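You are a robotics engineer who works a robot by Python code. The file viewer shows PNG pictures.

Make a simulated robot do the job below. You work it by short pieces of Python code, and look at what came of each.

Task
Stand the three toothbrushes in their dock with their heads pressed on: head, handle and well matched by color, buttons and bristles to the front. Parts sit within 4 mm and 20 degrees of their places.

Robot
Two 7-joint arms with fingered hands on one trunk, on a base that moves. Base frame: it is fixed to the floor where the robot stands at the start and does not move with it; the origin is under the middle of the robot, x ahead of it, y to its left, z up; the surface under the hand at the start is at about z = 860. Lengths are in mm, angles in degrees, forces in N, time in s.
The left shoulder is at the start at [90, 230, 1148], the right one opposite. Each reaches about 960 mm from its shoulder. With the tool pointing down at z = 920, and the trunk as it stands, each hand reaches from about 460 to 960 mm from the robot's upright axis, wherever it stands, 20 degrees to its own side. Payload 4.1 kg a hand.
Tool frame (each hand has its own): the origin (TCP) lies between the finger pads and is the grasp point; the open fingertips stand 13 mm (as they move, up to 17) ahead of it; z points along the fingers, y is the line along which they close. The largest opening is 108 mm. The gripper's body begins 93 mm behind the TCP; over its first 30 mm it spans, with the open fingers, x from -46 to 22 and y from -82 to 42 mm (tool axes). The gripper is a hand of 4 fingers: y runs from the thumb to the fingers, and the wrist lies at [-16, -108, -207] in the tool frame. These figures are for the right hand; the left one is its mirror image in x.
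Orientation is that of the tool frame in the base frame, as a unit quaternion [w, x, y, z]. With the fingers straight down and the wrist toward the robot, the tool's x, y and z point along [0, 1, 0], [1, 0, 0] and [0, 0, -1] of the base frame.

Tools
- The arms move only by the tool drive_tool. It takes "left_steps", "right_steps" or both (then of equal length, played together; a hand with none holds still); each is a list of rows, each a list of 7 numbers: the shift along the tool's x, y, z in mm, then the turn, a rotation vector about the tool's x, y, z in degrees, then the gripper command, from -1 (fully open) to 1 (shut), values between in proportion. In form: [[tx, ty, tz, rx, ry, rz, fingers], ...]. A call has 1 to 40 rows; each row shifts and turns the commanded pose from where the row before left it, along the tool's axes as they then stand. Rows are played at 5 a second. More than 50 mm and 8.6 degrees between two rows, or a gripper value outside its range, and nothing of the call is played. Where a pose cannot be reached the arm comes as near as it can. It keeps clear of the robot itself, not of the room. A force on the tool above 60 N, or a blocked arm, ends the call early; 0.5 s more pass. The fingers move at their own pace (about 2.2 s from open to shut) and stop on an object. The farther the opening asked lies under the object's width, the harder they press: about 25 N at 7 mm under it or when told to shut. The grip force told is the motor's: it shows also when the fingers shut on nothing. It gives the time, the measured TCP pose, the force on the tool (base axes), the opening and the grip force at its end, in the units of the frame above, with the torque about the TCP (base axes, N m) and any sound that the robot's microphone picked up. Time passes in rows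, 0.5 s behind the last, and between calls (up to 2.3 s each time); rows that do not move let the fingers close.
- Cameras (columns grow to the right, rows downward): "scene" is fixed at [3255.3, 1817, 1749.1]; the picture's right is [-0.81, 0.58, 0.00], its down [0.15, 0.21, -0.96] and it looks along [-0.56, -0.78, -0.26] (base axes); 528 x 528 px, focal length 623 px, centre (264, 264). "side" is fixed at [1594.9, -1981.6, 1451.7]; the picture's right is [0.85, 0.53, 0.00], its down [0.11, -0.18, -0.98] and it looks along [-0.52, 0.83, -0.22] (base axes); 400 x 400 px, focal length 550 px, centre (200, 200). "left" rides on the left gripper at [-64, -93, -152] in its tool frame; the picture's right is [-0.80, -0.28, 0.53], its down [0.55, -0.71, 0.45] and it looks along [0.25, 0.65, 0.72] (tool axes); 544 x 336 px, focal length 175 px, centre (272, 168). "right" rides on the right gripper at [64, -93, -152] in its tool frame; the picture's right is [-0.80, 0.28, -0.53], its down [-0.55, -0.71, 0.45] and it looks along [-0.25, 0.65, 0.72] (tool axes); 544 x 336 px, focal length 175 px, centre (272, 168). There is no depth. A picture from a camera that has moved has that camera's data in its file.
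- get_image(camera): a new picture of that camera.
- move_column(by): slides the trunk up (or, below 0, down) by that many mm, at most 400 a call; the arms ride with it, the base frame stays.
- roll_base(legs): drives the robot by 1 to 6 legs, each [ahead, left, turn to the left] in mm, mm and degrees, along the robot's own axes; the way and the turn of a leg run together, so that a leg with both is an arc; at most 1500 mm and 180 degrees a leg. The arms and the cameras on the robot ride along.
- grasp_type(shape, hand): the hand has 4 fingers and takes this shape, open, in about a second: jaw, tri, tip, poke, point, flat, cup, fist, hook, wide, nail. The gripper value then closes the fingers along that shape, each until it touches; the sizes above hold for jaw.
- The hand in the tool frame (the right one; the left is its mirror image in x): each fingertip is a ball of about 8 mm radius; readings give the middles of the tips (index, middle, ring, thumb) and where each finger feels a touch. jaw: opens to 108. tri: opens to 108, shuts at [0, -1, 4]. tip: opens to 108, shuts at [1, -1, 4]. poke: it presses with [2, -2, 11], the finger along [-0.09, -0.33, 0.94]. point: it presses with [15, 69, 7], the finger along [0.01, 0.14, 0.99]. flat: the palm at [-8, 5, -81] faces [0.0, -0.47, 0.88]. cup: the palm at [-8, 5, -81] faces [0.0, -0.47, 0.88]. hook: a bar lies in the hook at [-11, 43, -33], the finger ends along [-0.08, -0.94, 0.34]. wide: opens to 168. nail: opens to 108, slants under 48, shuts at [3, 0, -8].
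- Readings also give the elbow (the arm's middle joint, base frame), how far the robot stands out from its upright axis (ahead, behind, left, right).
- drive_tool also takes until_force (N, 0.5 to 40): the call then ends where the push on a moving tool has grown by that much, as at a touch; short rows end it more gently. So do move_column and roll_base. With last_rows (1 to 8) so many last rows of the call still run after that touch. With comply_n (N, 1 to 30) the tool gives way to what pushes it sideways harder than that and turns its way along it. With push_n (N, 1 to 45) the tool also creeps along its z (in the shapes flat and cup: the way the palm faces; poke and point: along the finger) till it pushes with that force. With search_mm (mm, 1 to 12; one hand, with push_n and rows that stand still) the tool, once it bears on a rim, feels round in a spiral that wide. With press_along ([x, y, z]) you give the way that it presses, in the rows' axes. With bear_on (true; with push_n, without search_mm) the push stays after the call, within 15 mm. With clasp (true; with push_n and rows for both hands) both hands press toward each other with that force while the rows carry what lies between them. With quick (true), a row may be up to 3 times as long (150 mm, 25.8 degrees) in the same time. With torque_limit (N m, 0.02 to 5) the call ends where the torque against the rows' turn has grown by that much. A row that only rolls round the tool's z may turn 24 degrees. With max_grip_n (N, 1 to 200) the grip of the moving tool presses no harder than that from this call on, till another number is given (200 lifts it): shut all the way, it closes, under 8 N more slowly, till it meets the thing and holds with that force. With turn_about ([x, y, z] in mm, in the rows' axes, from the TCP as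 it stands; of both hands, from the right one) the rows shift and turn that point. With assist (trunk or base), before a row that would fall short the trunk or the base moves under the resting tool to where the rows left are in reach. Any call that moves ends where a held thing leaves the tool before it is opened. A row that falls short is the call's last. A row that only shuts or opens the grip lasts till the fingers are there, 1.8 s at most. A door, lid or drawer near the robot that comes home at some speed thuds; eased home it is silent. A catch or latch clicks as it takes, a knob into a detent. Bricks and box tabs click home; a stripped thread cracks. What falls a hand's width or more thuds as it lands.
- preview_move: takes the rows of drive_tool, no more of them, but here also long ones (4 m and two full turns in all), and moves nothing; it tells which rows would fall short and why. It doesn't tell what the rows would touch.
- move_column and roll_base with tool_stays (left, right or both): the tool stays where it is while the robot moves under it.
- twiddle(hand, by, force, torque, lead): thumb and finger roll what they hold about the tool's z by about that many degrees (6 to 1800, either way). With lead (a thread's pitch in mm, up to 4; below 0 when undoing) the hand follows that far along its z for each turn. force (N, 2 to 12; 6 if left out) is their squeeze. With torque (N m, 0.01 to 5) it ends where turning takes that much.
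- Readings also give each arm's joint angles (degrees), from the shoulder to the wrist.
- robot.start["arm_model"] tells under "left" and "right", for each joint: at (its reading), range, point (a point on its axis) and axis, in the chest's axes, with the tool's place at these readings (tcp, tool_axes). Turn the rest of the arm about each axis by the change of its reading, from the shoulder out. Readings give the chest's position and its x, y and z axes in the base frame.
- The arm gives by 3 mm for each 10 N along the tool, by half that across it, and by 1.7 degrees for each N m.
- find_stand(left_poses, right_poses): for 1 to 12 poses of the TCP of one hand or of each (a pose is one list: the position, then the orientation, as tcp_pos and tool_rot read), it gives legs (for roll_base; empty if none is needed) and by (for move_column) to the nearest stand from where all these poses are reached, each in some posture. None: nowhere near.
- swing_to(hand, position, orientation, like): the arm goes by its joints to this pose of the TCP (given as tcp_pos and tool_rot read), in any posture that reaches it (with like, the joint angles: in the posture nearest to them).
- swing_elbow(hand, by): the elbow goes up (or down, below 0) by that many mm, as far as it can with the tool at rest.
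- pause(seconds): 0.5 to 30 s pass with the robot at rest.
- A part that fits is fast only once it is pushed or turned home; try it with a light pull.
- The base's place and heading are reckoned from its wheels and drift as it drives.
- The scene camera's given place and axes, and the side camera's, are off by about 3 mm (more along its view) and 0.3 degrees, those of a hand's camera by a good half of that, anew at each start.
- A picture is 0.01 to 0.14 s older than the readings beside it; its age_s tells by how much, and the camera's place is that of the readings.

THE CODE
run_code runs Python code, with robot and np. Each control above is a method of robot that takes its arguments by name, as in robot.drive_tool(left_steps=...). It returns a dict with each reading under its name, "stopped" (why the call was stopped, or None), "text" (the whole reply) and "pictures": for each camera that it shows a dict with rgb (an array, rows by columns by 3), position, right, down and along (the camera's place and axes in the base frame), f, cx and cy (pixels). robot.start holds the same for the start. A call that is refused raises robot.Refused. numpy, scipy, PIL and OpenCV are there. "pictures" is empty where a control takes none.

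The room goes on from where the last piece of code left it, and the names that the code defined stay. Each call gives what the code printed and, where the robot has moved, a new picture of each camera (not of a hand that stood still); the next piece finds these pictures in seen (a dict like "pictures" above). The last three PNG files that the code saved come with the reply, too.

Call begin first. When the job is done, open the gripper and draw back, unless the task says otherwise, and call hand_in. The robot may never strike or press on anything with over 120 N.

Request:
begin()

```text
The code runs in /workdir/runs/start0.
time: 0.0
left_tcp_pos: [624.5, -105.2, 1184.5]
left_tool_rot: [-0.001, 0.707, 0.707, 0.0]
left_contact_force: [0.0, -0.1, 0.0]
left_torque: [-0.04, 0.05, 0.0]
left_gripper_width: 107.7
left_finger_force: 0.1
left_shape: jaw
left_fingertips: [[-9.2, 61.4, 3.8], [9.9, 62.4, 4.2], [27.8, 62.1, 0.6], [6.9, -61.5, 1.8]]
left_joint angles: [115.9, 29.5, -70.1, 70.6, -99.6, 90.5, -114.2]
left_elbow: [428.8, 227.9, 1332.1]
right_tcp_pos: [442.2, -509.8, 1190.0]
right_tool_rot: [-0.002, 0.707, 0.707, 0.0]
right_contact_force: [-0.4, 0.1, -0.3]
right_torque: [0.02, -0.02, 0.0]
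right_gripper_width: 107.9
right_finger_force: 0.0
right_shape: jaw
right_fingertips: [[8.7, 60.4, 3.9], [-10.4, 61.9, 3.7], [-27.6, 61.7, -0.1], [-7.5, -60.9, 2.4]]
right_joint angles: [-2.1, 94.9, 47.7, 119.3, 97.8, -95.3, 32.5]
right_elbow: [90.1, -620.3, 1174.2]
trunk travel left (down, up): [-625.0, 315.0]
robot x, y, heading: [-1.6, 2.1, 0.2]
stands out: [706.0, 289.0, 310.0, 694.0]
chest position: [5.4, -2.5, 1118.9]
chest axes: [[1.0, 0.0, -0.0033], [0.0, 1.0, 0.0024], [0.0033, -0.0024, 1.0]]
at 0 s; pictures: scene, right, left, side
```

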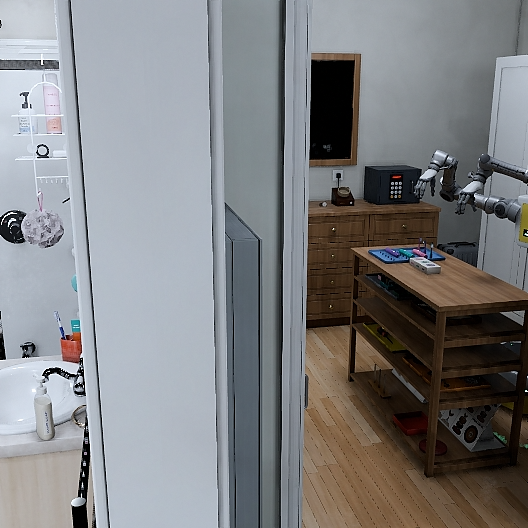

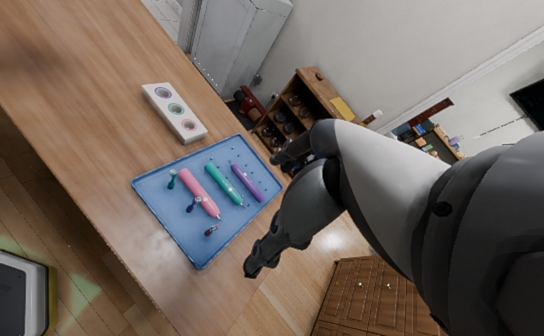

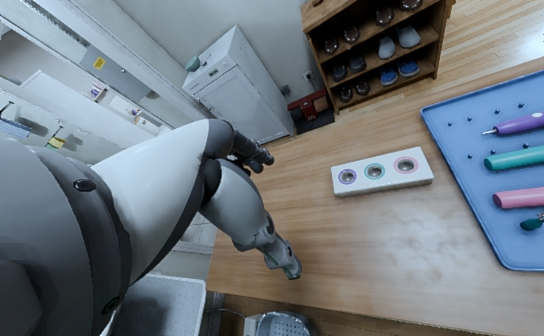

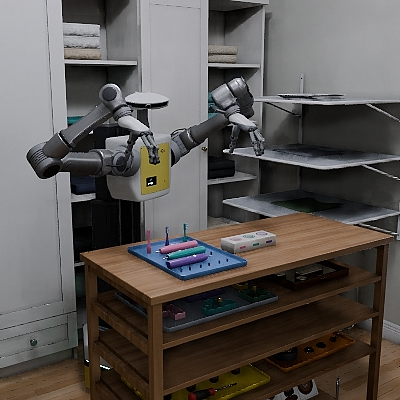

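```python
from PIL import Image
import json
S=robot.start
for k,v in S.items():
    if k not in('pictures','text'): print(k,v)
for c,p in S['pictures'].items():
    print(c,{k:(np.round(v,3).tolist() if k!='rgb' else v.shape) for k,v in p.items()})
def crop(p,box,s=4,name='a.png'):
    im=Image.fromarray(p['rgb']).crop(box); im=im.resize((im.width*s,im.height*s),Image.BICUBIC); im.save(name)
P=S['pictures']
crop(P['right'],(110,60,310,290),5,'a.png')
crop(P['left'],(320,60,544,290),5,'b.png')
crop(P['side'],(110,200,290,300),6,'c.png')
```

```text
stopped None
time 0.0
left_tcp_pos [624.5, -105.2, 1184.5]
left_tool_rot [-0.001, 0.707, 0.707, 0.0]
left_contact_force [0.0, -0.1, 0.0]
left_torque [-0.04, 0.05, 0.0]
left_gripper_width 107.7
left_finger_force 0.1
left_shape jaw
left_fingertips [[-9.2, 61.4, 3.8], [9.9, 62.4, 4.2], [27.8, 62.1, 0.6], [6.9, -61.5, 1.8]]
left_joint angles [115.9, 29.5, -70.1, 70.6, -99.6, 90.5, -114.2]
left_elbow [428.8, 227.9, 1332.1]
right_tcp_pos [442.2, -509.8, 1190.0]
right_tool_rot [-0.002, 0.707, 0.707, 0.0]
right_contact_force [-0.4, 0.1, -0.3]
right_torque [0.02, -0.02, 0.0]
right_gripper_width 107.9
right_finger_force 0.0
right_shape jaw
right_fingertips [[8.7, 60.4, 3.9], [-10.4, 61.9, 3.7], [-27.6, 61.7, -0.1], [-7.5, -60.9, 2.4]]
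right_joint angles [-2.1, 94.9, 47.7, 119.3, 97.8, -95.3, 32.5]
right_elbow [90.1, -620.3, 1174.2]
trunk travel left (down, up) [-625.0, 315.0]
robot x, y, heading [-1.6, 2.1, 0.2]
stands out [706.0, 289.0, 310.0, 694.0]
chest position [5.4, -2.5, 1118.9]
chest axes [[1.0, 0.0, -0.0033], [0.0, 1.0, 0.0024], [0.0033, -0.0024, 1.0]]
arm_model {'left': {'at': [115.94, 29.54, -70.07, 70.57, -99.6, 90.51, -114.24], 'range': [[-66.0, 170.0], [-23.0, 147.0], [-147.0, 147.0], [2.0, 144.0], [-164.0, 164.0], [-115.0, 115.0], [-172.0, 172.0]], 'point': [[66.3, 168.3, 0.1], [85.7, 232.7, 29.9], [186.4, 241.8, 84.4], [422.4, 231.7, 214.9], [482.1, 148.3, 255.3], [507.0, -83.1, 277.6], [540.3, -83.2, 233.9]], 'axis': [[0.001, -0.956, -0.2933], [-0.4403, -0.2637, 0.8582], [-0.8768, -0.0792, -0.4742], [0.4798, -0.0798, -0.8738], [-0.3212, 0.9108, -0.2595], [0.725, 0.4128, 0.5513], [-0.6063, 0.0029, 0.7952]], 'slides': [False, False, False, False, False, False, False], 'tcp': [616.4, -100.0, 71.3], 'tool_axes': [[-0.0002, 1.0, -0.0038], [1.0, 0.0002, 0.0056], [0.0056, -0.0038, -1.0]]}, 'right': {'at': [-2.09, 94.91, 47.73, 119.28, 97.76, -95.35, 32.52], 'range': [[-66.0, 170.0], [-23.0, 147.0], [-147.0, 147.0], [2.0, 144.0], [-164.0, 164.0], [-115.0, 115.0], [-172.0, 172.0]], 'point': [[66.3, -163.0, 0.9], [65.5, -236.6, 1.1], [64.6, -351.0, 11.2], [84.4, -616.2, 57.4], [159.4, -585.9, 132.2], [324.5, -520.2, 284.1], [357.8, -520.4, 240.4]], 'axis': [[-0.001, -0.9546, 0.2978], [-0.9994, 0.0109, 0.0315], [-0.0081, -0.9961, 0.088], [-0.7178, 0.067, 0.693], [0.6112, 0.5373, 0.5811], [0.4273, -0.842, 0.3292], [0.6063, -0.0032, -0.7952]], 'slides': [False, False, False, False, False, False, False], 'tcp': [433.9, -504.8, 77.7], 'tool_axes': [[0.0002, 1.0, -0.0038], [1.0, -0.0002, 0.0056], [0.0056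, -0.0038, -1.0]]}}
scene {'position': [3255.3, 1817.0, 1749.1], 'right': [-0.813, 0.582, 0.0], 'down': [0.153, 0.214, -0.965], 'along': [-0.561, -0.785, -0.263], 'f': 623.3, 'cx': 264.0, 'cy': 264.0, 'age_s': 0.055, 'rgb': (528, 528, 3)}
right {'position': [351.1, -444.9, 1342.3], 'right': [0.284, -0.797, 0.533], 'down': [-0.706, -0.55, -0.446], 'along': [0.649, -0.249, -0.719], 'f': 174.9, 'cx': 272.0, 'cy': 168.0, 'age_s': 0.043, 'rgb': (336, 544, 3)}
left {'position': [532.4, -170.9, 1336.2], 'right': [-0.284, -0.797, -0.533], 'down': [-0.706, 0.55, -0.446], 'along': [0.649, 0.25, -0.719], 'f': 174.9, 'cx': 272.0, 'cy': 168.0, 'age_s': 0.048, 'rgb': (336, 544, 3)}
side {'position': [1594.9, -1981.6, 1451.7], 'right': [0.847, 0.531, 0.0], 'down': [0.114, -0.182, -0.977], 'along': [-0.519, 0.827, -0.215], 'f': 549.5, 'cx': 200.0, 'cy': 200.0, 'age_s': 0.054, 'rgb': (400, 400, 3)}
at 0 s; pictures: a.png, b.png, c.png
```

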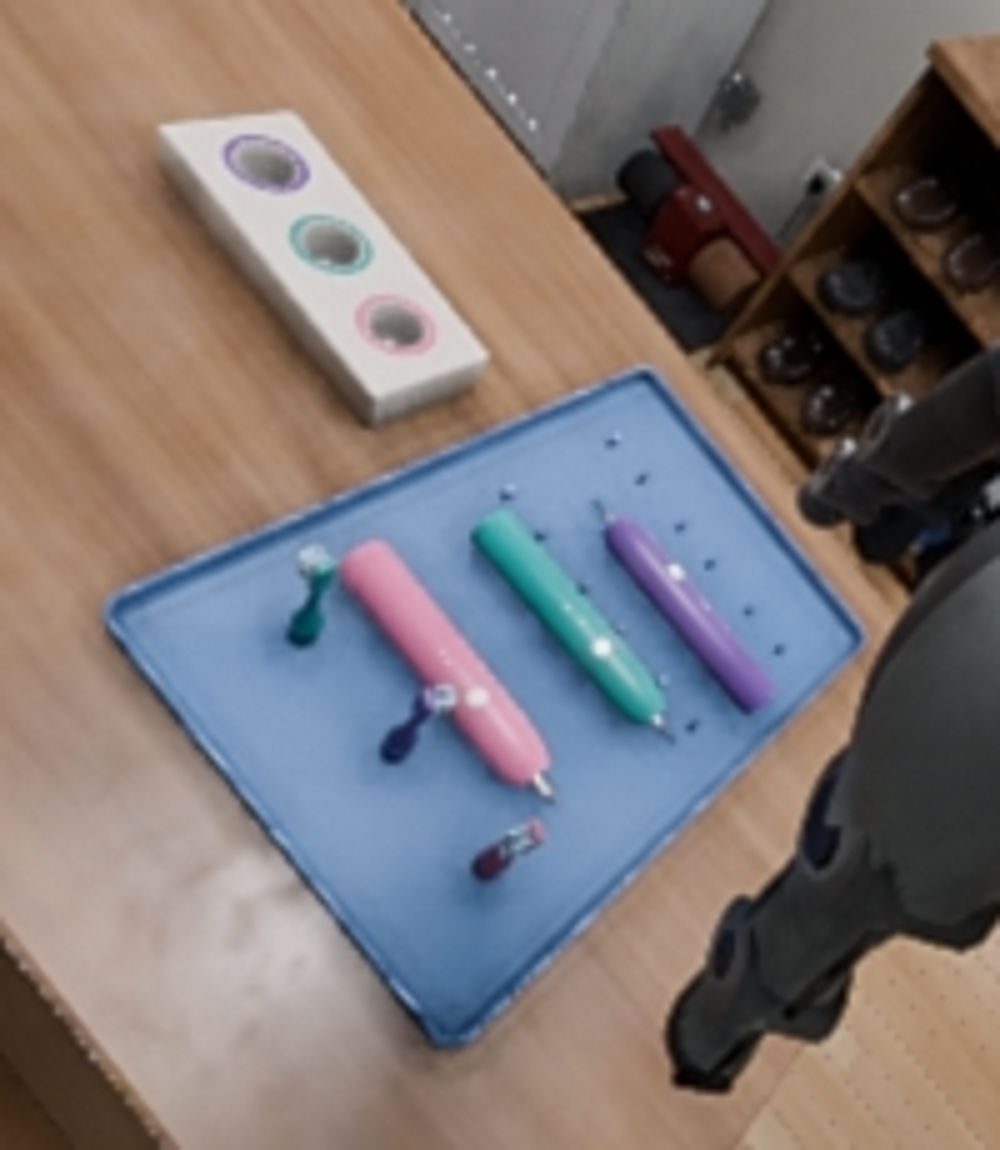

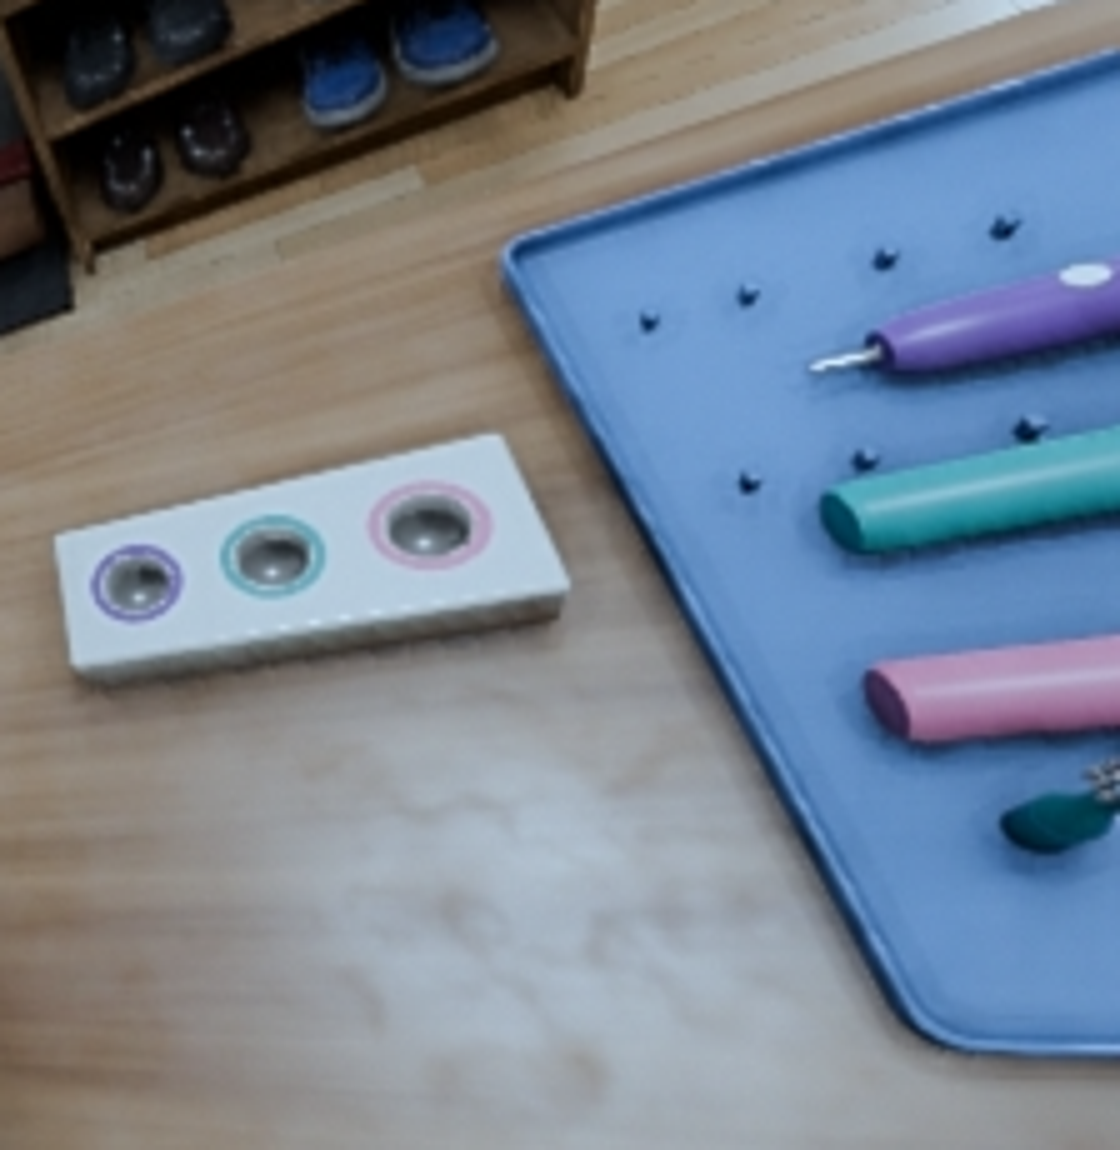

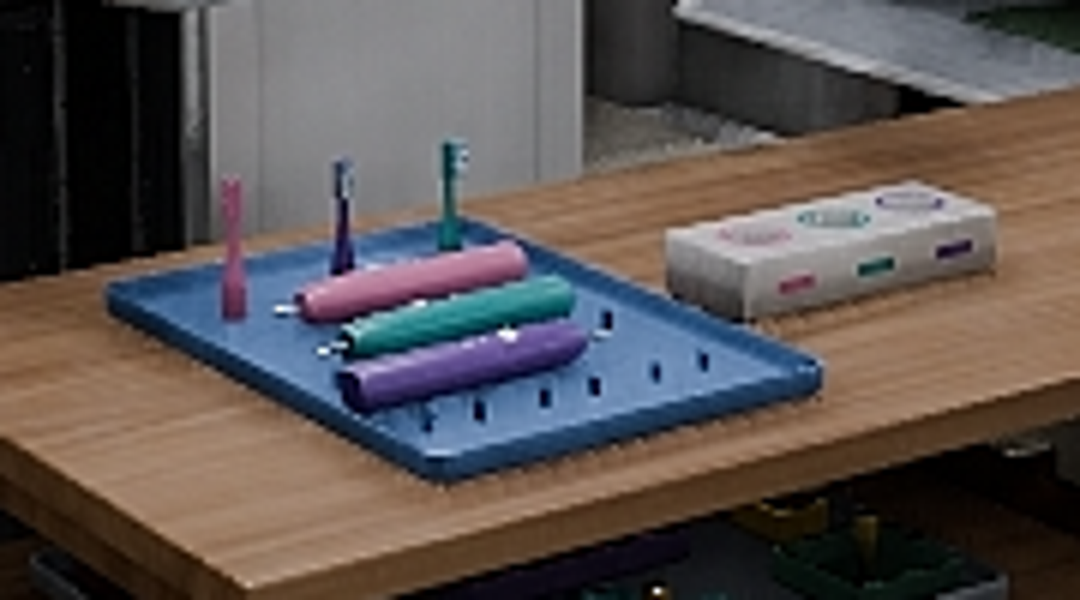

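```python
from scipy.spatial.transform import Rotation as Rot
np.set_printoptions(precision=1,suppress=True)
def ray(p,u,v):
    d=np.array(p['along'])+np.array(p['right'])*(u-p['cx'])/p['f']+np.array(p['down'])*(v-p['cy'])/p['f']
    return np.array(p['position'],float),d/np.linalg.norm(d)
def onz(p,u,v,z):
    o,d=ray(p,u,v); return o+d*(z-o[2])/d[2]
def proj(p,X):
    q=np.array(X,float)-np.array(p['position']); a=q@np.array(p['along'])
    return np.stack([p['cx']+p['f']*(q@np.array(p['right']))/a,p['cy']+p['f']*(q@np.array(p['down']))/a],-1)
def tri(*obs):
    A=np.zeros((3,3));b=np.zeros(3)
    rs=[ray(*o) for o in obs]
    for o,d in rs:
        M=np.eye(3)-np.outer(d,d);A+=M;b+=M@o
    X=np.linalg.solve(A,b)
    return X,[round(float(np.linalg.norm(np.cross(X-o,d))),1) for o,d in rs]
R_=lambda x,y:(P['right'],110+x/5,60+y/5)
L_=lambda x,y:(P['left'],320+x/5,60+y/5)
S_=lambda x,y:(P['side'],110+x/6,200+y/6)
for n,o in dict(wpur=[R_(266,164),L_(137,583),S_(910,201)],wgr=[R_(331,244),L_(272,556),S_(833,218)],wpink=[R_(396,324),L_(430,525),S_(755,236)],
  purtip=[R_(598,503),L_(812,368)],purbtn=[R_(676,572),L_(1085,274),S_(508,335)],
  d1=[R_(160,126),L_(73,667)],d2=[R_(295,112),L_(55,537),S_(995,208)],d3=[R_(488,355),L_(499,434),S_(748,262)],d4=[R_(376,400),L_(568,587),S_(668,232)],
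  grbase=[R_(303,635),L_(1035,830),S_(449,250)],purbase=[R_(394,752),S_(343,272)],pinkbase=[R_(487,868),S_(234,318)],
  grtop=[R_(320,560),S_(450,142)],pinktop=[R_(538,829),S_(232,178)],
  pinkbutt=[R_(362,556),L_(888,705)],grbutt=[R_(490,522),L_(842,522)],pinktip=[R_(552,800),S_(276,311)],grtip=[R_(672,740),S_(318,352)],purbutt=[R_(762,703),S_(350,390)],
  tray1=[R_(108,612),L_(930,1045)],tray2=[R_(648,368),L_(505,250),S_(820,365)],tray3=[R_(865,635),S_(432,460)],tray4=[R_(443,1047),S_(107,287)]).items():
    print(n,*tri(*o))
crop(P['scene'],(350,220,460,290),9,'a.png')
```

```text
wpur [ 751.  -199.7  897.4] [4.6, 3.5, 5.5]
wgr [ 727.6 -256.7  897. ] [5.0, 3.3, 5.9]
wpink [ 704.4 -313.9  896.4] [5.7, 2.9, 5.6]
purtip [ 691.7 -463.4  880.1] [0.6, 0.6]
purbtn [ 670.3 -531.2  887.8] [5.3, 2.2, 5.5]
d1 [ 729.6 -150.4  901. ] [1.4, 1.4]
d2 [ 800.6 -181.3  896.5] [3.9, 3.4, 6.4]
d3 [ 725.7 -362.2  895.6] [5.0, 2.6, 4.9]
d4 [ 654.9 -333.1  894. ] [3.4, 2.3, 3.8]
grbase [ 529.1 -378.7  871.6] [0.8, 3.7, 4.1]
purbase [ 497.9 -448.1  871.9] [2.8, 2.8]
pinkbase [ 472.5 -519.5  858.3] [4.2, 4.2]
grtop [ 530.3 -376.8  942.3] [5.8, 5.8]
pinktop [ 473.6 -518.8  943. ] [5.0, 5.0]
pinkbutt [ 577.5 -376.4  881.4] [0.4, 0.4]
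grbutt [ 635.1 -417.8  883.6] [0.4, 0.4]
pinktip [ 512.3 -530.6  872.8] [5.0, 5.0]
grtip [ 576.  -577.2  873. ] [5.4, 5.4]
purbutt [ 628.9 -621.4  874. ] [5.5, 5.5]
tray1 [ 494.6 -307.8  873.2] [0.3, 0.3]
tray2 [ 818.1 -445.   874.1] [5.4, 2.7, 6.9]
tray3 [ 721.9 -678.6  872.1] [7.5, 7.5]
tray4 [ 395.  -539.8  869. ] [4.5, 4.5]
at 0 s; pictures: a.png
```

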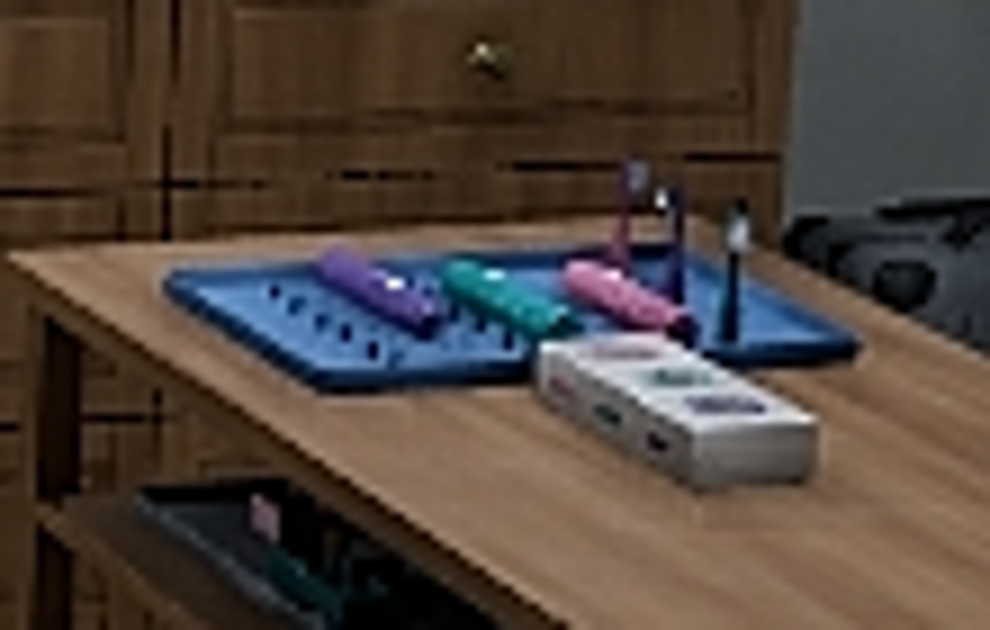

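```python
import time
ST=dict(S)
GR={'left':-1.0,'right':-1.0}
def upd(r):
    ST.update({k:v for k,v in r.items() if k not in('pictures',)}); return r
def q2R(q): return Rot.from_quat([q[1],q[2],q[3],q[0]]).as_matrix()
def R2q(R):
    q=Rot.from_matrix(R).as_quat(); return [float(q[3]),float(q[0]),float(q[1]),float(q[2])]
def pose(h): return np.array(ST[h+'_tcp_pos'],float),q2R(ST[h+'_tool_rot'])
def Rz(a): return Rot.from_euler('z',a,degrees=True).as_matrix()
def Rx(a): return Rot.from_euler('x',a,degrees=True).as_matrix()
def Ry(a): return Rot.from_euler('y',a,degrees=True).as_matrix()
def Rax(ax,a): ax=np.array(ax,float); return Rot.from_rotvec(ax/np.linalg.norm(ax)*np.radians(a)).as_matrix()
RD=np.array([[0,1,0],[1,0,0],[0,0,-1.]])
def mkrows(p0,R0,p1,R1,g,step=30,ang=7,n=None):
    rv=Rot.from_matrix(R0.T@R1).as_rotvec()
    if n is None: n=max(1,int(np.ceil(np.linalg.norm(p1-p0)/step)),int(np.ceil(np.degrees(np.linalg.norm(rv))/ang)))
    rows=[];R=R0.copy();dR=Rot.from_rotvec(rv/n).as_matrix()
    for i in range(n):
        rows.append([float(x) for x in R.T@(p1-p0)/n]+[float(x) for x in np.degrees(rv/n)]+[float(g)]);R=R@dR
    return rows
def brief(h,r=None):
    r=r or ST
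    p,R=pose(h)
    print(h,'t',ST['time'],'stop',r.get('stopped'),'p',p,'z',np.round(R[:,2],3).tolist(),'y',np.round(R[:,1],3).tolist(),'F',ST[h+'_contact_force'],'T',ST[h+'_torque'],'w',ST[h+'_gripper_width'],'gf',ST[h+'_finger_force'],'J',ST[h+'_joint angles'])
    for k in r:
        if any(s in k for s in('sound','touch','heard','short','note')): print('   ',k,r[k])
def path(h,wps,g=None,step=30,ang=7):
    p,R=pose(h);rows=[]
    g=GR[h] if g is None else g
    for (p1,R1) in wps:
        p1=p if p1 is None else np.array(p1,float); R1=R if R1 is None else R1
        rows+=mkrows(p,R,p1,R1,g,step,ang);p,R=p1,R1
    return rows
def go(h,p1=None,R1=None,g=None,step=30,ang=7,quiet=False,**kw):
    rows=path(h,[(p1,R1)],g,step,ang)
    if g is not None: GR[h]=g
    while rows:
        r=upd(robot.drive_tool(**{h+'_steps':rows[:40]},**kw));rows=rows[40:]
        if r['stopped']:break
    if not quiet: brief(h,r)
    return r
def prev(h,wps):
    r=robot.preview_move(**{h+'_steps':path(h,wps,None,50,8.5)[:40]});print(r['text']);return r
def pic(c):
    r=robot.get_image(camera=c); return r['pictures'][c]
CAMP={'left':np.array([-64,-93,-152.]),'right':np.array([64,-93,-152.])}
r=prev('left',[([720,-170,1010],RD)])
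r=prev('right',[([520,-560,1050],RD)])
```

```text
every row is in reach
left fingertips at the last pose, as now bent (base frame): [[780.0, -178.0, 1007.0], [781.0, -159.0, 1007.0], [781.0, -141.0, 1011.0], [658.0, -162.0, 1009.0]]
every row is in reach
right fingertips at the last pose, as now bent (base frame): [[580.0, -551.0, 1048.0], [581.0, -570.0, 1048.0], [581.0, -588.0, 1052.0], [458.0, -567.0, 1050.0]]
at 0 s; pictures: scene, side
```

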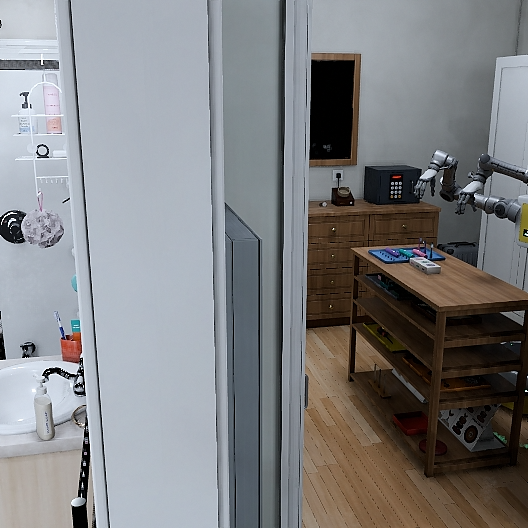

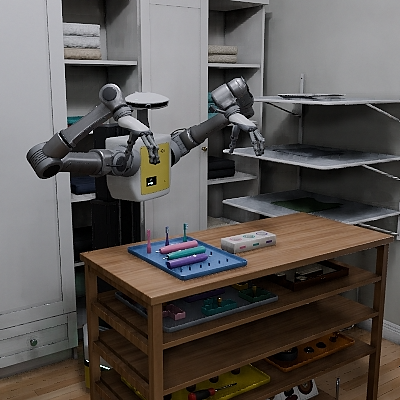

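```python
r=go('left',[690,-170,980],RD)
print(r['text'])
r=go('right',[500,-570,1020],RD)
V={}
V['l1']=pic('left');V['r1']=pic('right')
crop(V['l1'],(250,60,544,300),4,'a.png');crop(V['r1'],(60,40,340,336),4,'b.png')
```

```text
left t 2.8 stop None p [ 690.6 -169.6  978.7] z [-0.001, 0.001, -1.0] y [1.0, 0.0, -0.001] F [1.5, -0.1, -1.1] T [0.0, 0.02, 0.01] w 107.7 gf 0.0 J [103.3, 14.7, -79.0, 59.4, -110.6, 75.3, -110.3]
time: 2.8
left_tcp_pos: [690.6, -169.6, 978.7]
left_tool_rot: [-0.001, 0.707, 0.707, 0.0]
left_contact_force: [1.5, -0.1, -1.1]
left_torque: [0.0, 0.02, 0.01]
left_gripper_width: 107.7
left_finger_force: 0.0
left_shape: jaw
left_fingertips: [[-9.2, 61.4, 3.8], [9.9, 62.4, 4.2], [27.8, 62.1, 0.6], [6.9, -61.5, 1.8]]
left_joint angles: [103.3, 14.7, -79.0, 59.4, -110.6, 75.3, -110.3]
left_elbow: [464.1, 159.5, 1221.3]
right_tcp_pos: [441.8, -509.7, 1189.9]
right_tool_rot: [-0.002, 0.707, 0.707, 0.0]
right_contact_force: [0.5, 0.1, 0.2]
right_torque: [0.01, -0.04, -0.02]
right_gripper_width: 107.9
right_finger_force: 0.1
right_shape: jaw
right_fingertips: [[8.7, 60.4, 3.9], [-10.4, 61.9, 3.7], [-27.6, 61.7, -0.1], [-7.5, -60.9, 2.4]]
right_joint angles: [-2.1, 94.9, 47.8, 119.3, 97.8, -95.5, 32.6]
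right_elbow: [90.1, -620.3, 1174.2]
left joints allow a turn about the tool's z of: [40.0, -50.0]
trunk travel left (down, up): [-625.0, 315.0]
robot x, y, heading: [-1.6, 2.1, 0.2]
stands out: [773.0, 289.0, 307.0, 694.0]
chest position: [5.6, -2.8, 1118.9]
chest axes: [[1.0, 0.0, -0.0035], [0.0, 1.0, 0.0025], [0.0035, -0.0025, 1.0]]
right t 5.3 stop None p [ 499.5 -570.4 1020.3] z [0.0, 0.0, -1.0] y [1.0, 0.003, 0.0] F [0.3, 0.0, 0.1] T [0.01, 0.0, 0.0] w 107.9 gf 0.0 J [-8.2, 83.9, 29.0, 118.1, 79.7, -77.2, 23.3]
at 5 s; pictures: scene, right, left, side, a.png, b.png
```

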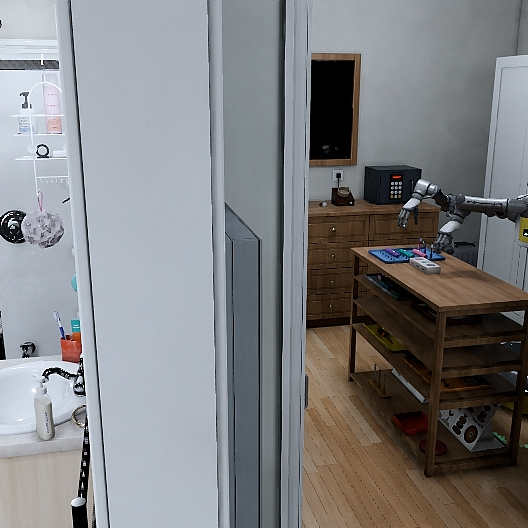

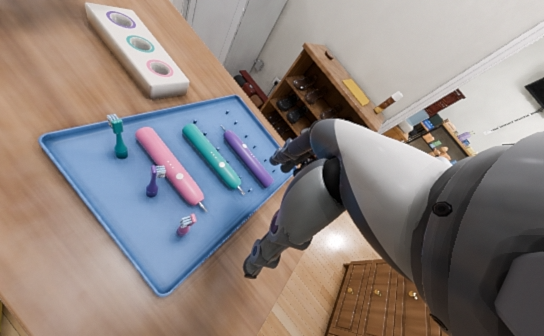

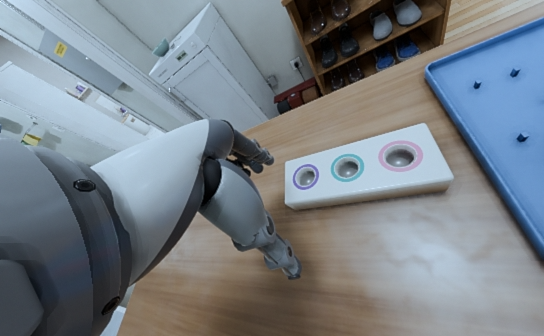

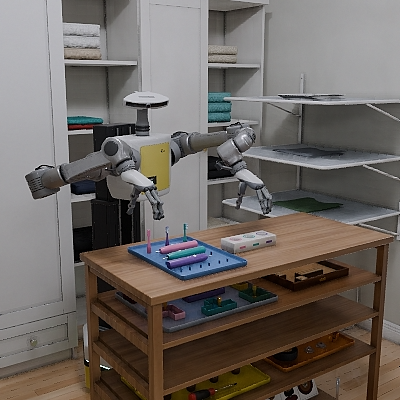

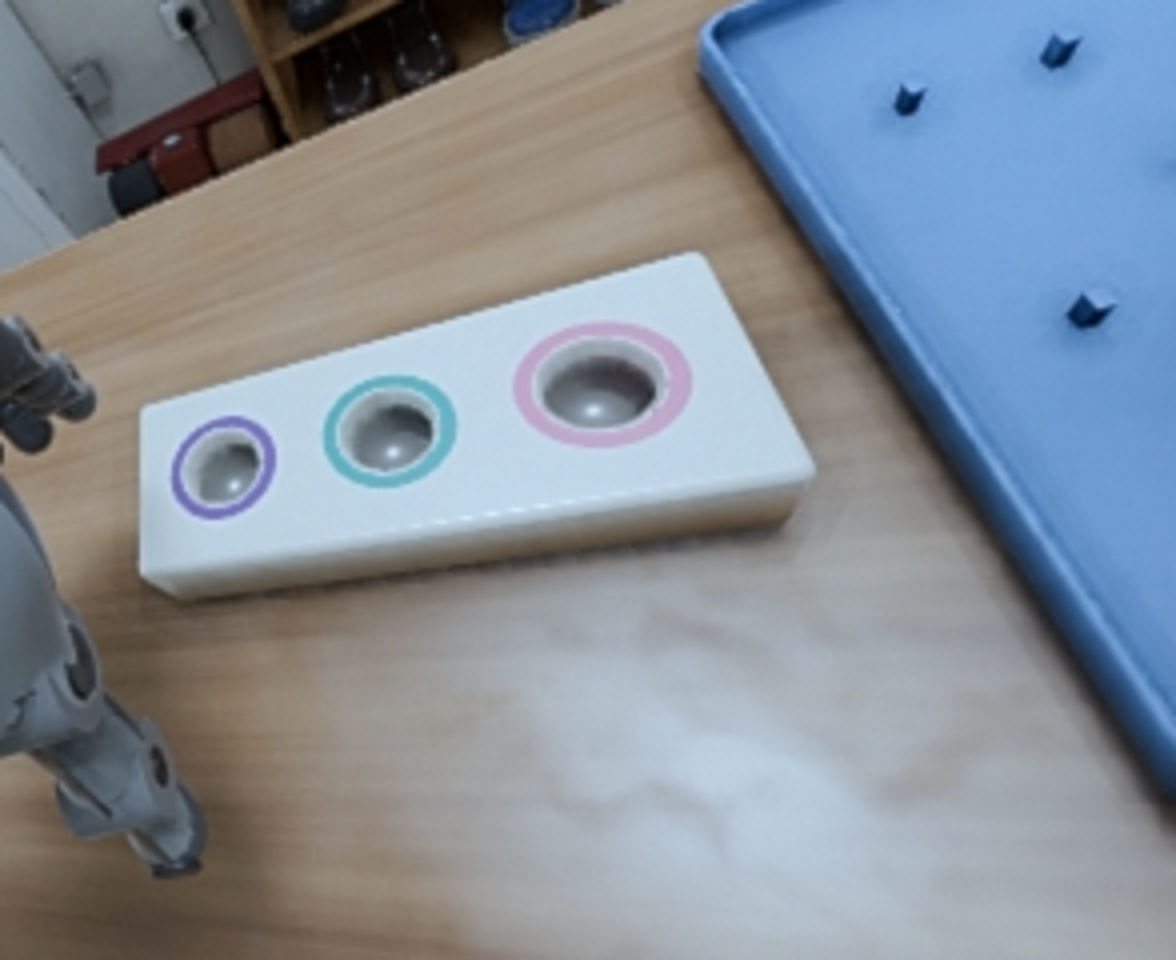

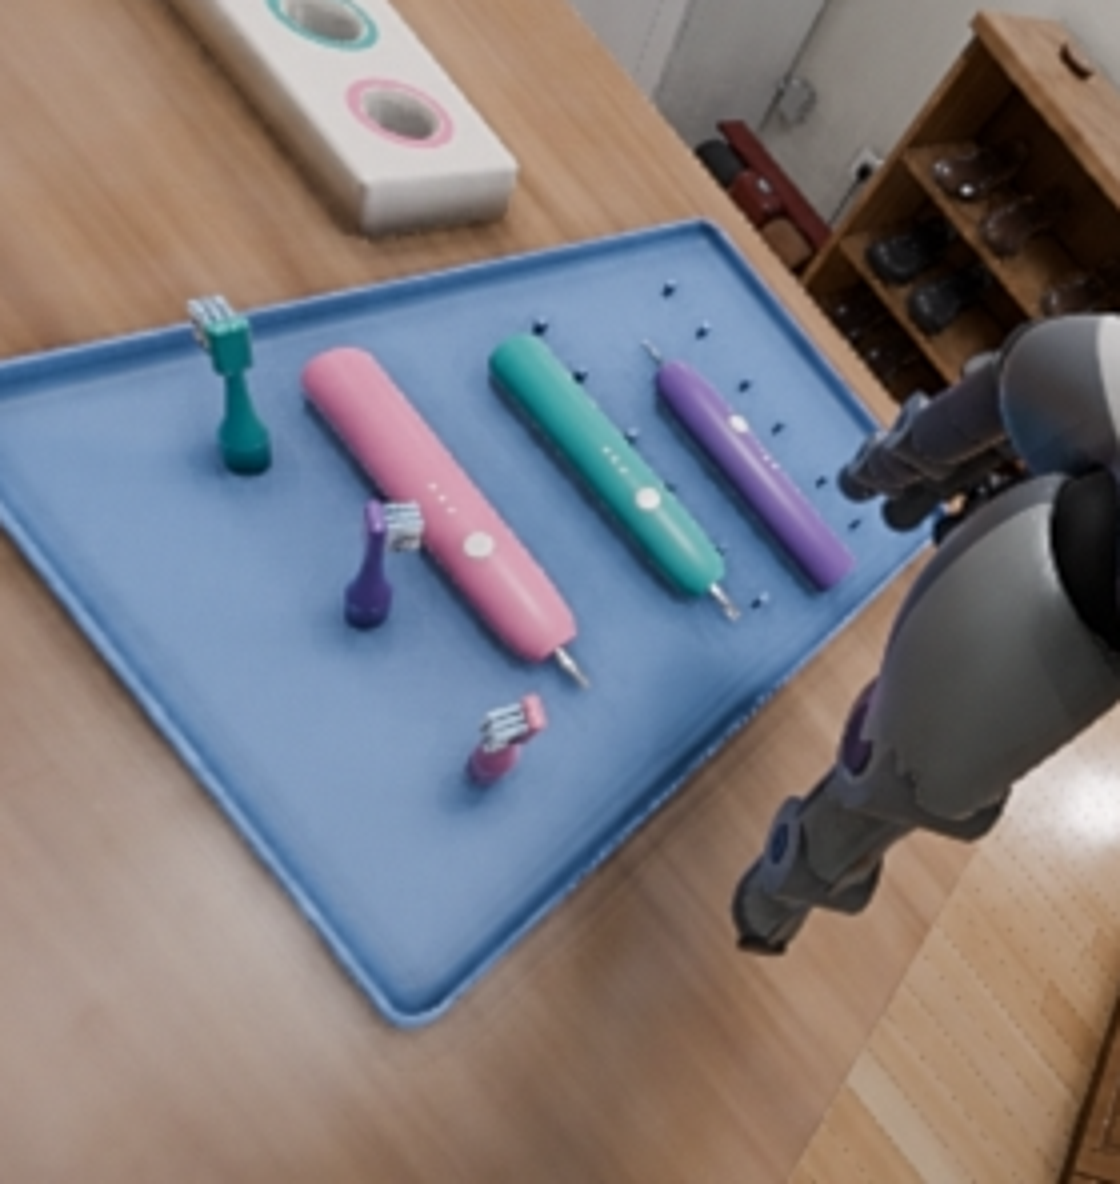

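```python
import cv2
from PIL import ImageDraw
def ortho(p,c,ex,ey,w,h,s=4,grid=10):
    # picture right = ex, up = ey, centred on c
    c=np.array(c,float);ex=np.array(ex,float);ey=np.array(ey,float)
    a=(np.arange(int(w*s))+.5)/s-w/2;b=h/2-(np.arange(int(h*s))+.5)/s
    X=c+a[None,:,None]*ex+b[:,None,None]*ey
    uv=proj(p,X).astype(np.float32)-0.5
    im=Image.fromarray(cv2.remap(p['rgb'],uv[...,0],uv[...,1],cv2.INTER_CUBIC))
    if grid:
        d=ImageDraw.Draw(im)
        for i in range(-int(w/2//grid),int(w/2//grid)+1):
            for j in range(-int(h/2//grid),int(h/2//grid)+1):
                x=(i*grid+w/2)*s;y=(h/2-j*grid)*s
                d.ellipse([x-1,y-1,x+1,y+1],fill=(255,0,0) if i==0 or j==0 else (255,255,0))
    return im
def stack(ims,name,horiz=False):
    if horiz:
        o=Image.new('RGB',(sum(i.width for i in ims),max(i.height for i in ims)));x=0
        for i in ims:o.paste(i,(x,0));x+=i.width
    else:
        o=Image.new('RGB',(max(i.width for i in ims),sum(i.height for i in ims)));y=0
        for i in ims:o.paste(i,(0,y));y+=i.height
    o.save(name)
V['l0']=P['left'];V['r0']=P['right']
a=np.radians(-22);F=np.array([np.cos(a),np.sin(a),0]);Lf=np.array([-np.sin(a),np.cos(a),0]);Z=np.array([0,0,1.])
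stack([ortho(V[k],[727.6,-256.7,897],-Lf,F,220,90,4) for k in('l1','l0','r0','r1')],'a.png')
stack([ortho(V[k],[575,-490,876],-Lf,F,280,260,3) for k in('r0','r1')],'b.png',True)
```

```text
at 5 s; pictures: a.png, b.png
```

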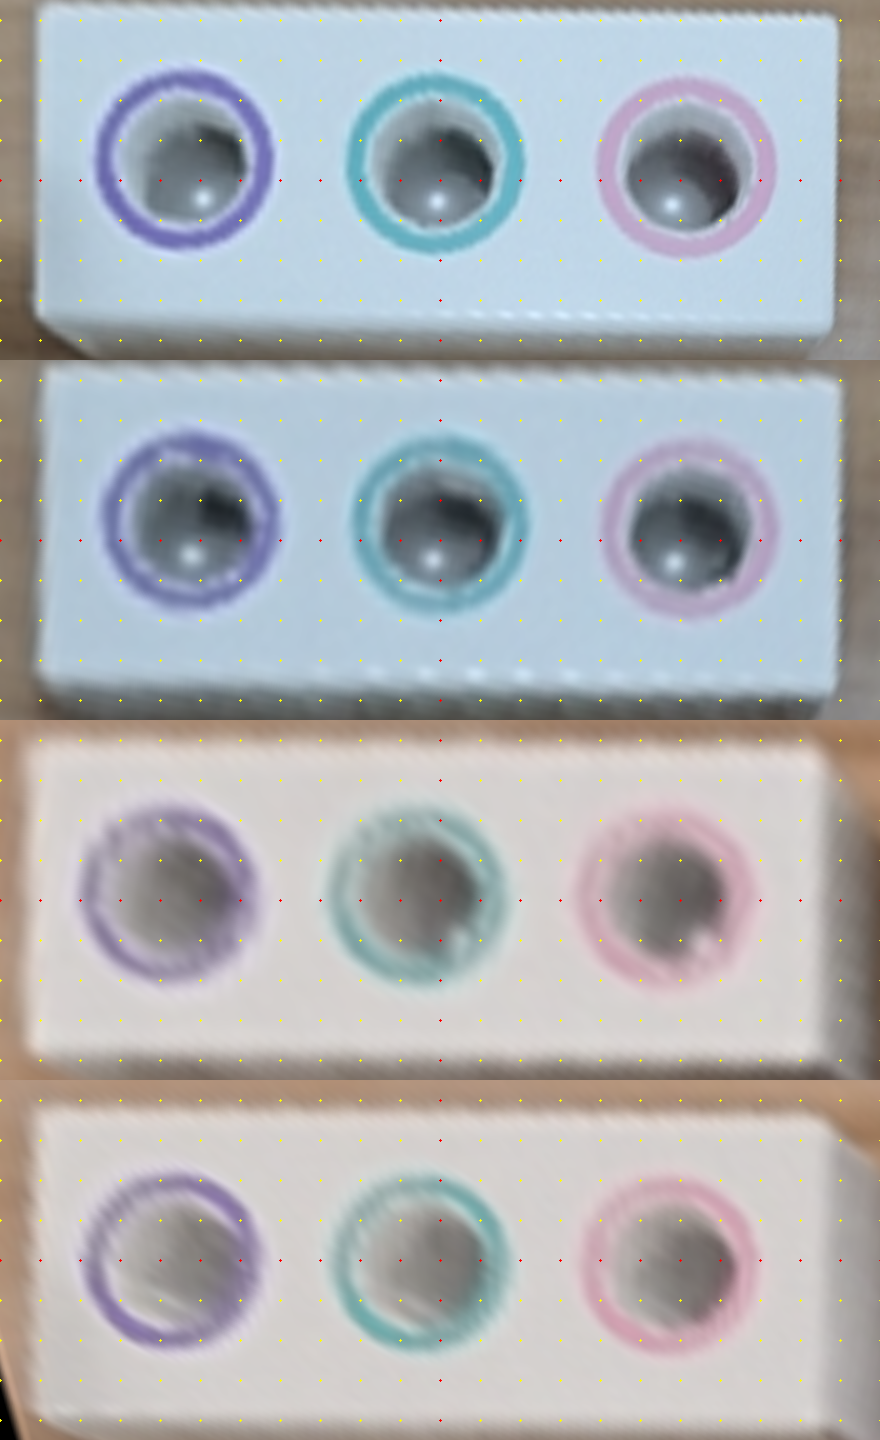

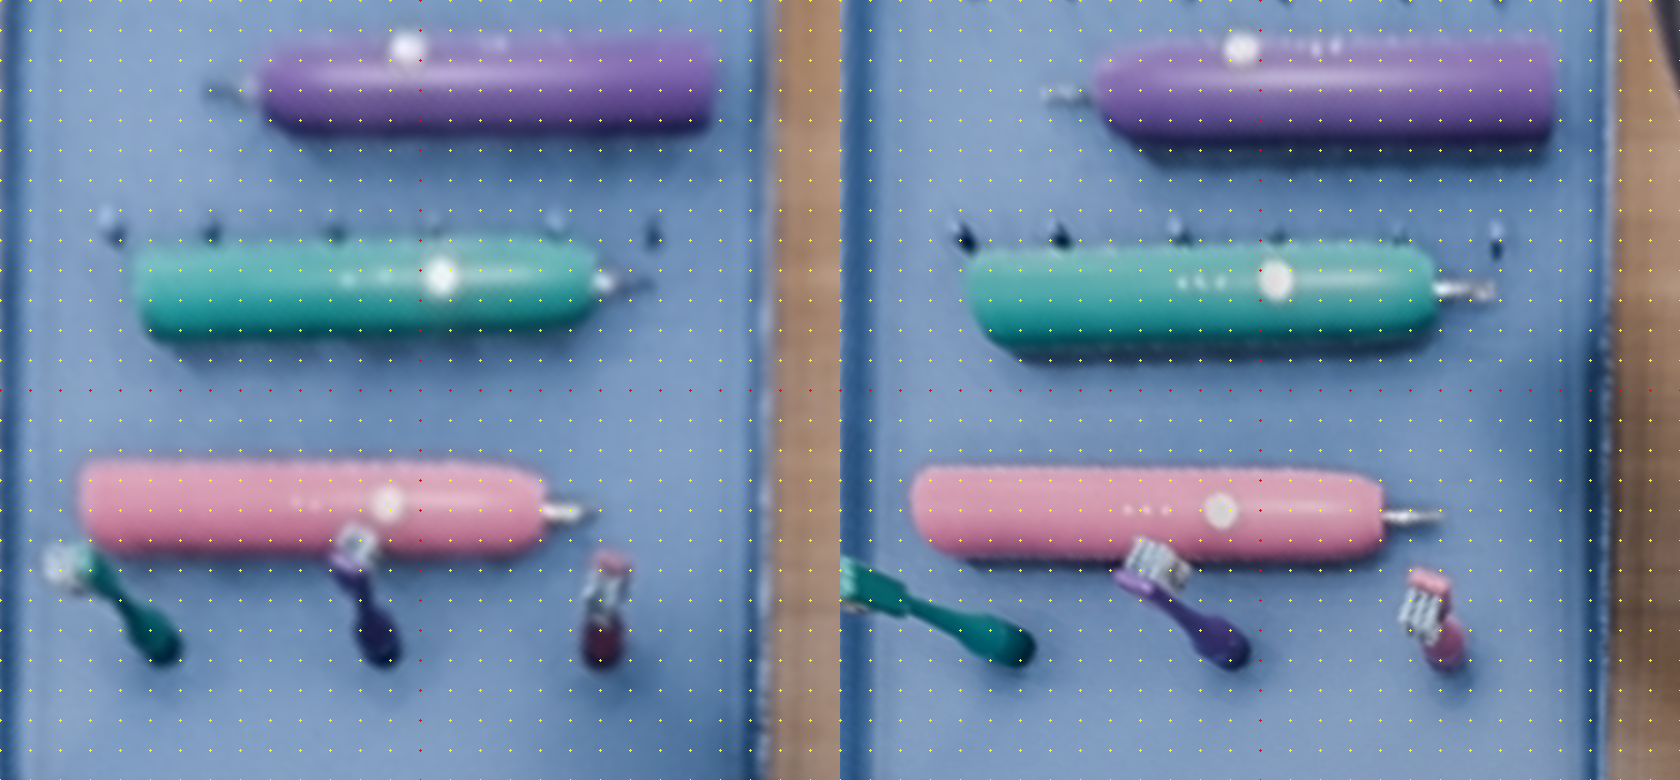

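```python
from scipy.optimize import least_squares
AM=S['arm_model']
def rodr(ax,t):
    K=np.array([[0,-ax[2],ax[1]],[ax[2],0,-ax[0]],[-ax[1],ax[0],0]]);return np.eye(3)+np.sin(t)*K+(1-np.cos(t))*K@K
AMn={h:dict(at=np.array(m['at']),rng=np.array(m['range']),pt=np.array(m['point']),ax=np.array(m['axis'])/np.linalg.norm(m['axis'],axis=1)[:,None],tcp=np.array(m['tcp']),R=np.array(m['tool_axes']).T) for h,m in AM.items()}
def fk(h,q):
    m=AMn[h];R=np.eye(3);t=np.zeros(3);pts=[];axs=[]
    for i in range(7):
        pts.append(R@m['pt'][i]+t);axs.append(R@m['ax'][i])
        Ri=rodr(m['ax'][i],np.radians(q[i]-m['at'][i]));t=t+R@(m['pt'][i]-Ri@m['pt'][i]);R=R@Ri
    return R@m['tcp']+t,R@m['R'],np.array(pts),np.array(axs)
def ik(h,p,R,q0,it=60,mg=6):
    m=AMn[h];q=np.array(q0,float);lo=m['rng'][:,0]+mg;hi=m['rng'][:,1]-mg;mid=(lo+hi)/2
    q=np.clip(q,lo,hi)
    for k in range(it):
        pp,RR,pts,axs=fk(h,q)
        e=np.r_[(p-pp)/300,Rot.from_matrix(R@RR.T).as_rotvec()]
        if np.linalg.norm(e)<2e-3 and k>12:break
        J=np.r_[np.cross(axs,pp-pts).T/300,axs.T]
        act=np.ones(7)
        for _ in range(2):
            Ja=J*act;Ji=Ja.T@np.linalg.inv(Ja@Ja.T+1e-3*np.eye(6))
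            g=-((q-mid)/(hi-lo)*2)**3*0.15*act*(k<it-10)
            dq=np.degrees(Ji@e+(np.eye(7)-Ji@Ja)@g)
            act=act*~(((q<=lo)&(dq<0))|((q>=hi)&(dq>0)))
        dq*=min(1,15/np.abs(dq).max());q=np.clip(q+dq,lo,hi)
    return q,np.linalg.norm(e)
for h in('left','right'):
    print(h,fk(h,ST[h+'_joint angles'])[0]+np.array(ST['chest position']),ST[h+'_tcp_pos'])
# table coordinates: (f,l,z). stand=(f,l,heading,chest z)
def inchest(stand,p,R):
    Rb=Rz(stand[2]);return Rb.T@(np.array(p,float)-np.array([stand[0],stand[1],stand[3]]))-np.array([5,0,0]),Rb.T@R
def side(yaw,xup):
    z=Rz(yaw)@np.array([1.,0,0]);x=Z*xup;return np.c_[x,np.cross(z,x),z]
def down(yaw): return Rz(yaw)@RD
Q0={'left':[60,40,-30,80,-80,60,-60],'right':[60,40,30,80,80,-60,60]}
def sweep(h,stand,p,fn,y0,q0=None,d=10):
    q,e=ik(h,*inchest(stand,p,fn(y0)),q0 or Q0[h],100)
    if e>0.01:return None
    out=[]
    for s in(-1,1):
        y=y0;qq=q
        while abs(y-y0)<200:
            q2,e=ik(h,*inchest(stand,p,fn(y+s*d)),qq,30)
            if e>0.01:break
            y+=s*d;qq=q2
        out.append(y)
    return out,np.round(q).tolist()
t=time.time()
for stand in[(0,0,22,1119),(60,-100,0,1119),(130,-100,0,1119),(130,-100,0,1250),(130,-30,0,1250)]:
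    print(stand)
    print(' L pick green',sweep('left',stand,[750,-255,880],down,0))
    print(' R pick purple',sweep('right',stand,[815,-260,880],down,0))
    print(' L ins pink',sweep('left',stand,[771,-27,960],lambda y:side(y,-1),-80))
    print(' R ins purple',sweep('right',stand,[771,97,960],lambda y:side(y,1),80))
    for h in('left','right'):
        print(' ',h,'top green',sweep(h,stand,[771,35,1040],down,0),'head pink',sweep(h,stand,[630,-300,900],down,0))
print(time.time()-t)
```

```text
left [ 688.2 -167.2  986.9] [690.6, -169.9, 978.6]
right [ 496.4 -567.2 1027.6] [499.5, -570.4, 1020.3]
(0, 0, 22, 1119)
 L pick green None
 R pick purple ([-140, 120], [26.0, 64.0, -15.0, 99.0, 44.0, -78.0, 45.0])
 L ins pink None
 R ins purple ([0, 140], [22.0, 9.0, 3.0, 107.0, 33.0, -41.0, 73.0])
  left top green ([-10, 20], [107.0, -1.0, -70.0, 22.0, -99.0, 65.0, -154.0]) head pink None
  right top green ([-110, 140], [71.0, 54.0, -49.0, 103.0, 52.0, -99.0, 75.0]) head pink ([-90, 200], [-10.0, 71.0, 12.0, 134.0, 47.0, -83.0, 56.0])
(60, -100, 0, 1119)
 L pick green ([-40, 60], [98.0, 13.0, -87.0, 61.0, -114.0, 67.0, -104.0])
 R pick purple ([-120, 110], [55.0, 36.0, -44.0, 95.0, 35.0, -85.0, 54.0])
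 L ins pink ([-100, -50], [30.0, 33.0, -25.0, 87.0, -81.0, 18.0, -145.0])
 R ins purple ([40, 130], [33.0, -12.0, -24.0, 88.0, 15.0, -30.0, 82.0])
  left top green ([-30, 110], [93.0, 54.0, -71.0, 85.0, -107.0, 74.0, -127.0]) head pink ([-60, 80], [105.0, 10.0, -89.0, 77.0, -112.0, 75.0, -85.0])
  right top green ([-60, 110], [90.0, 14.0, -61.0, 79.0, 50.0, -94.0, 76.0]) head pink ([-70, 200], [43.0, 54.0, -43.0, 135.0, 39.0, -97.0, 71.0])
(130, -100, 0, 1119)
 L pick green ([-50, 90], [100.0, 15.0, -89.0, 76.0, -115.0, 72.0, -91.0])
 R pick purple ([-130, 200], [50.0, 41.0, -45.0, 111.0, 35.0, -91.0, 61.0])
 L ins pink ([-150, -50], [32.0, 51.0, -39.0, 101.0, -107.0, 4.0, -103.0])
 R ins purple ([30, 140], [23.0, -12.0, -31.0, 100.0, 6.0, -34.0, 88.0])
  left top green ([-30, 140], [93.0, 59.0, -70.0, 100.0, -108.0, 79.0, -117.0]) head pink ([-70, 200], [109.0, 9.0, -89.0, 88.0, -111.0, 79.0, -74.0])
  right top green ([-90, 140], [90.0, 18.0, -63.0, 96.0, 54.0, -100.0, 88.0]) head pink None
(130, -100, 0, 1250)
 L pick green ([-50, 70], [89.0, 9.0, -93.0, 70.0, -126.0, 67.0, -87.0])
 R pick purple ([-90, 200], [35.0, 29.0, -40.0, 101.0, 18.0, -82.0, 51.0])
 L ins pink None
 R ins purple ([70, 130], [15.0, -14.0, -27.0, 89.0, 25.0, -21.0, 61.0])
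  left top green ([-40, 200], [81.0, 56.0, -73.0, 103.0, -121.0, 72.0, -110.0]) head pink ([-70, 80], [96.0, 2.0, -95.0, 83.0, -124.0, 77.0, -70.0])
  right top green ([-100, 150], [73.0, 12.0, -63.0, 95.0, 35.0, -100.0, 84.0]) head pink ([-60, 200], [10.0, 25.0, -29.0, 135.0, 5.0, -100.0, 41.0])
(130, -30, 0, 1250)
 L pick green ([-50, 40], [91.0, -2.0, -93.0, 55.0, -122.0, 65.0, -91.0])
 R pick purple ([-160, 200], [31.0, 34.0, -34.0, 102.0, 21.0, -79.0, 45.0])
 L ins pink ([-140, -50], [34.0, 40.0, -56.0, 87.0, -112.0, -13.0, -105.0])
 R ins purple ([60, 140], [13.0, -7.0, -25.0, 97.0, 34.0, -25.0, 58.0])
  left top green ([-40, 200], [88.0, 47.0, -78.0, 100.0, -120.0, 74.0, -103.0]) head pink ([-70, 30], [98.0, -8.0, -94.0, 68.0, -120.0, 75.0, -75.0])
  right top green ([-120, 170], [68.0, 21.0, -61.0, 104.0, 35.0, -101.0, 82.0]) head pink ([-70, 200], [7.0, 39.0, -25.0, 136.0, 16.0, -91.0, 45.0])
6.5340282917022705
at 5 s; pictures: none, as the robot has not moved
```

```python
for k,u,v in[('l0',207,290),('l0',430,322),('r0',0,103),('r0',172,336),('l0',218,230),('l1',250,130),('r0',225,105)]:
    X=onz(V[k],u,v,860);print(k,X,'f',round(X@F),'l',round(X@Lf))
for k,u,v in[('r0',48,266),('r0',0,252),('r0',48,330),('l0',245,320),('l0',280,312),('l0',310,325),('l0',205,282)]:
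    for z in (0,250):
        X=onz(V[k],u,v,z);print(k,z,X,'f',round(X@F),'l',round(X@Lf))
crop(V['r0'],(0,80,240,336),4,'a.png');crop(V['l0'],(60,180,400,336),3,'b.png');crop(P['side'],(40,60,300,400),3,'c.png')
```

```text
l0 [682.5 361.1 860. ] f 498 l 591
l0 [ 463.8 -166.6  860. ] f 492 l 19
r0 [514.9 -27.7 860. ] f 488 l 167
r0 [ 287.4 -551.7  860. ] f 473 l -404
l0 [857.6 290.7 860. ] f 686 l 591
l1 [1011.1 -121.   860. ] f 983 l 267
r0 [ 919.7 -332.7  860. ] f 977 l 36
r0 0 [261.2 -68.    0. ] f 268 l 35
r0 250 [ 278.  -138.2  250. ] f 309 l -24
r0 0 [250.5 108.6   0. ] f 192 l 194
r0 250 [269.2   5.5 250. ] f 248 l 106
r0 0 [  78.3 -250.8    0. ] f 167 l -203
r0 250 [ 129.1 -286.9  250. ] f 227 l -218
l0 0 [636.  938.9   0. ] f 238 l 1109
l0 250 [616.6 731.3 250. ] f 298 l 909
l0 0 [598.3 630.6   0. ] f 319 l 809
l0 250 [586.  480.6 250. ] f 363 l 665
l0 0 [482.2 446.1   0. ] f 280 l 594
l0 250 [491.6 330.7 250. ] f 332 l 491
l0 0 [1026.4 1344.5    0. ] f 448 l 1631
l0 250 [ 934. 1061.  250.] f 469 l 1334
at 5 s; pictures: a.png, b.png, c.png
```

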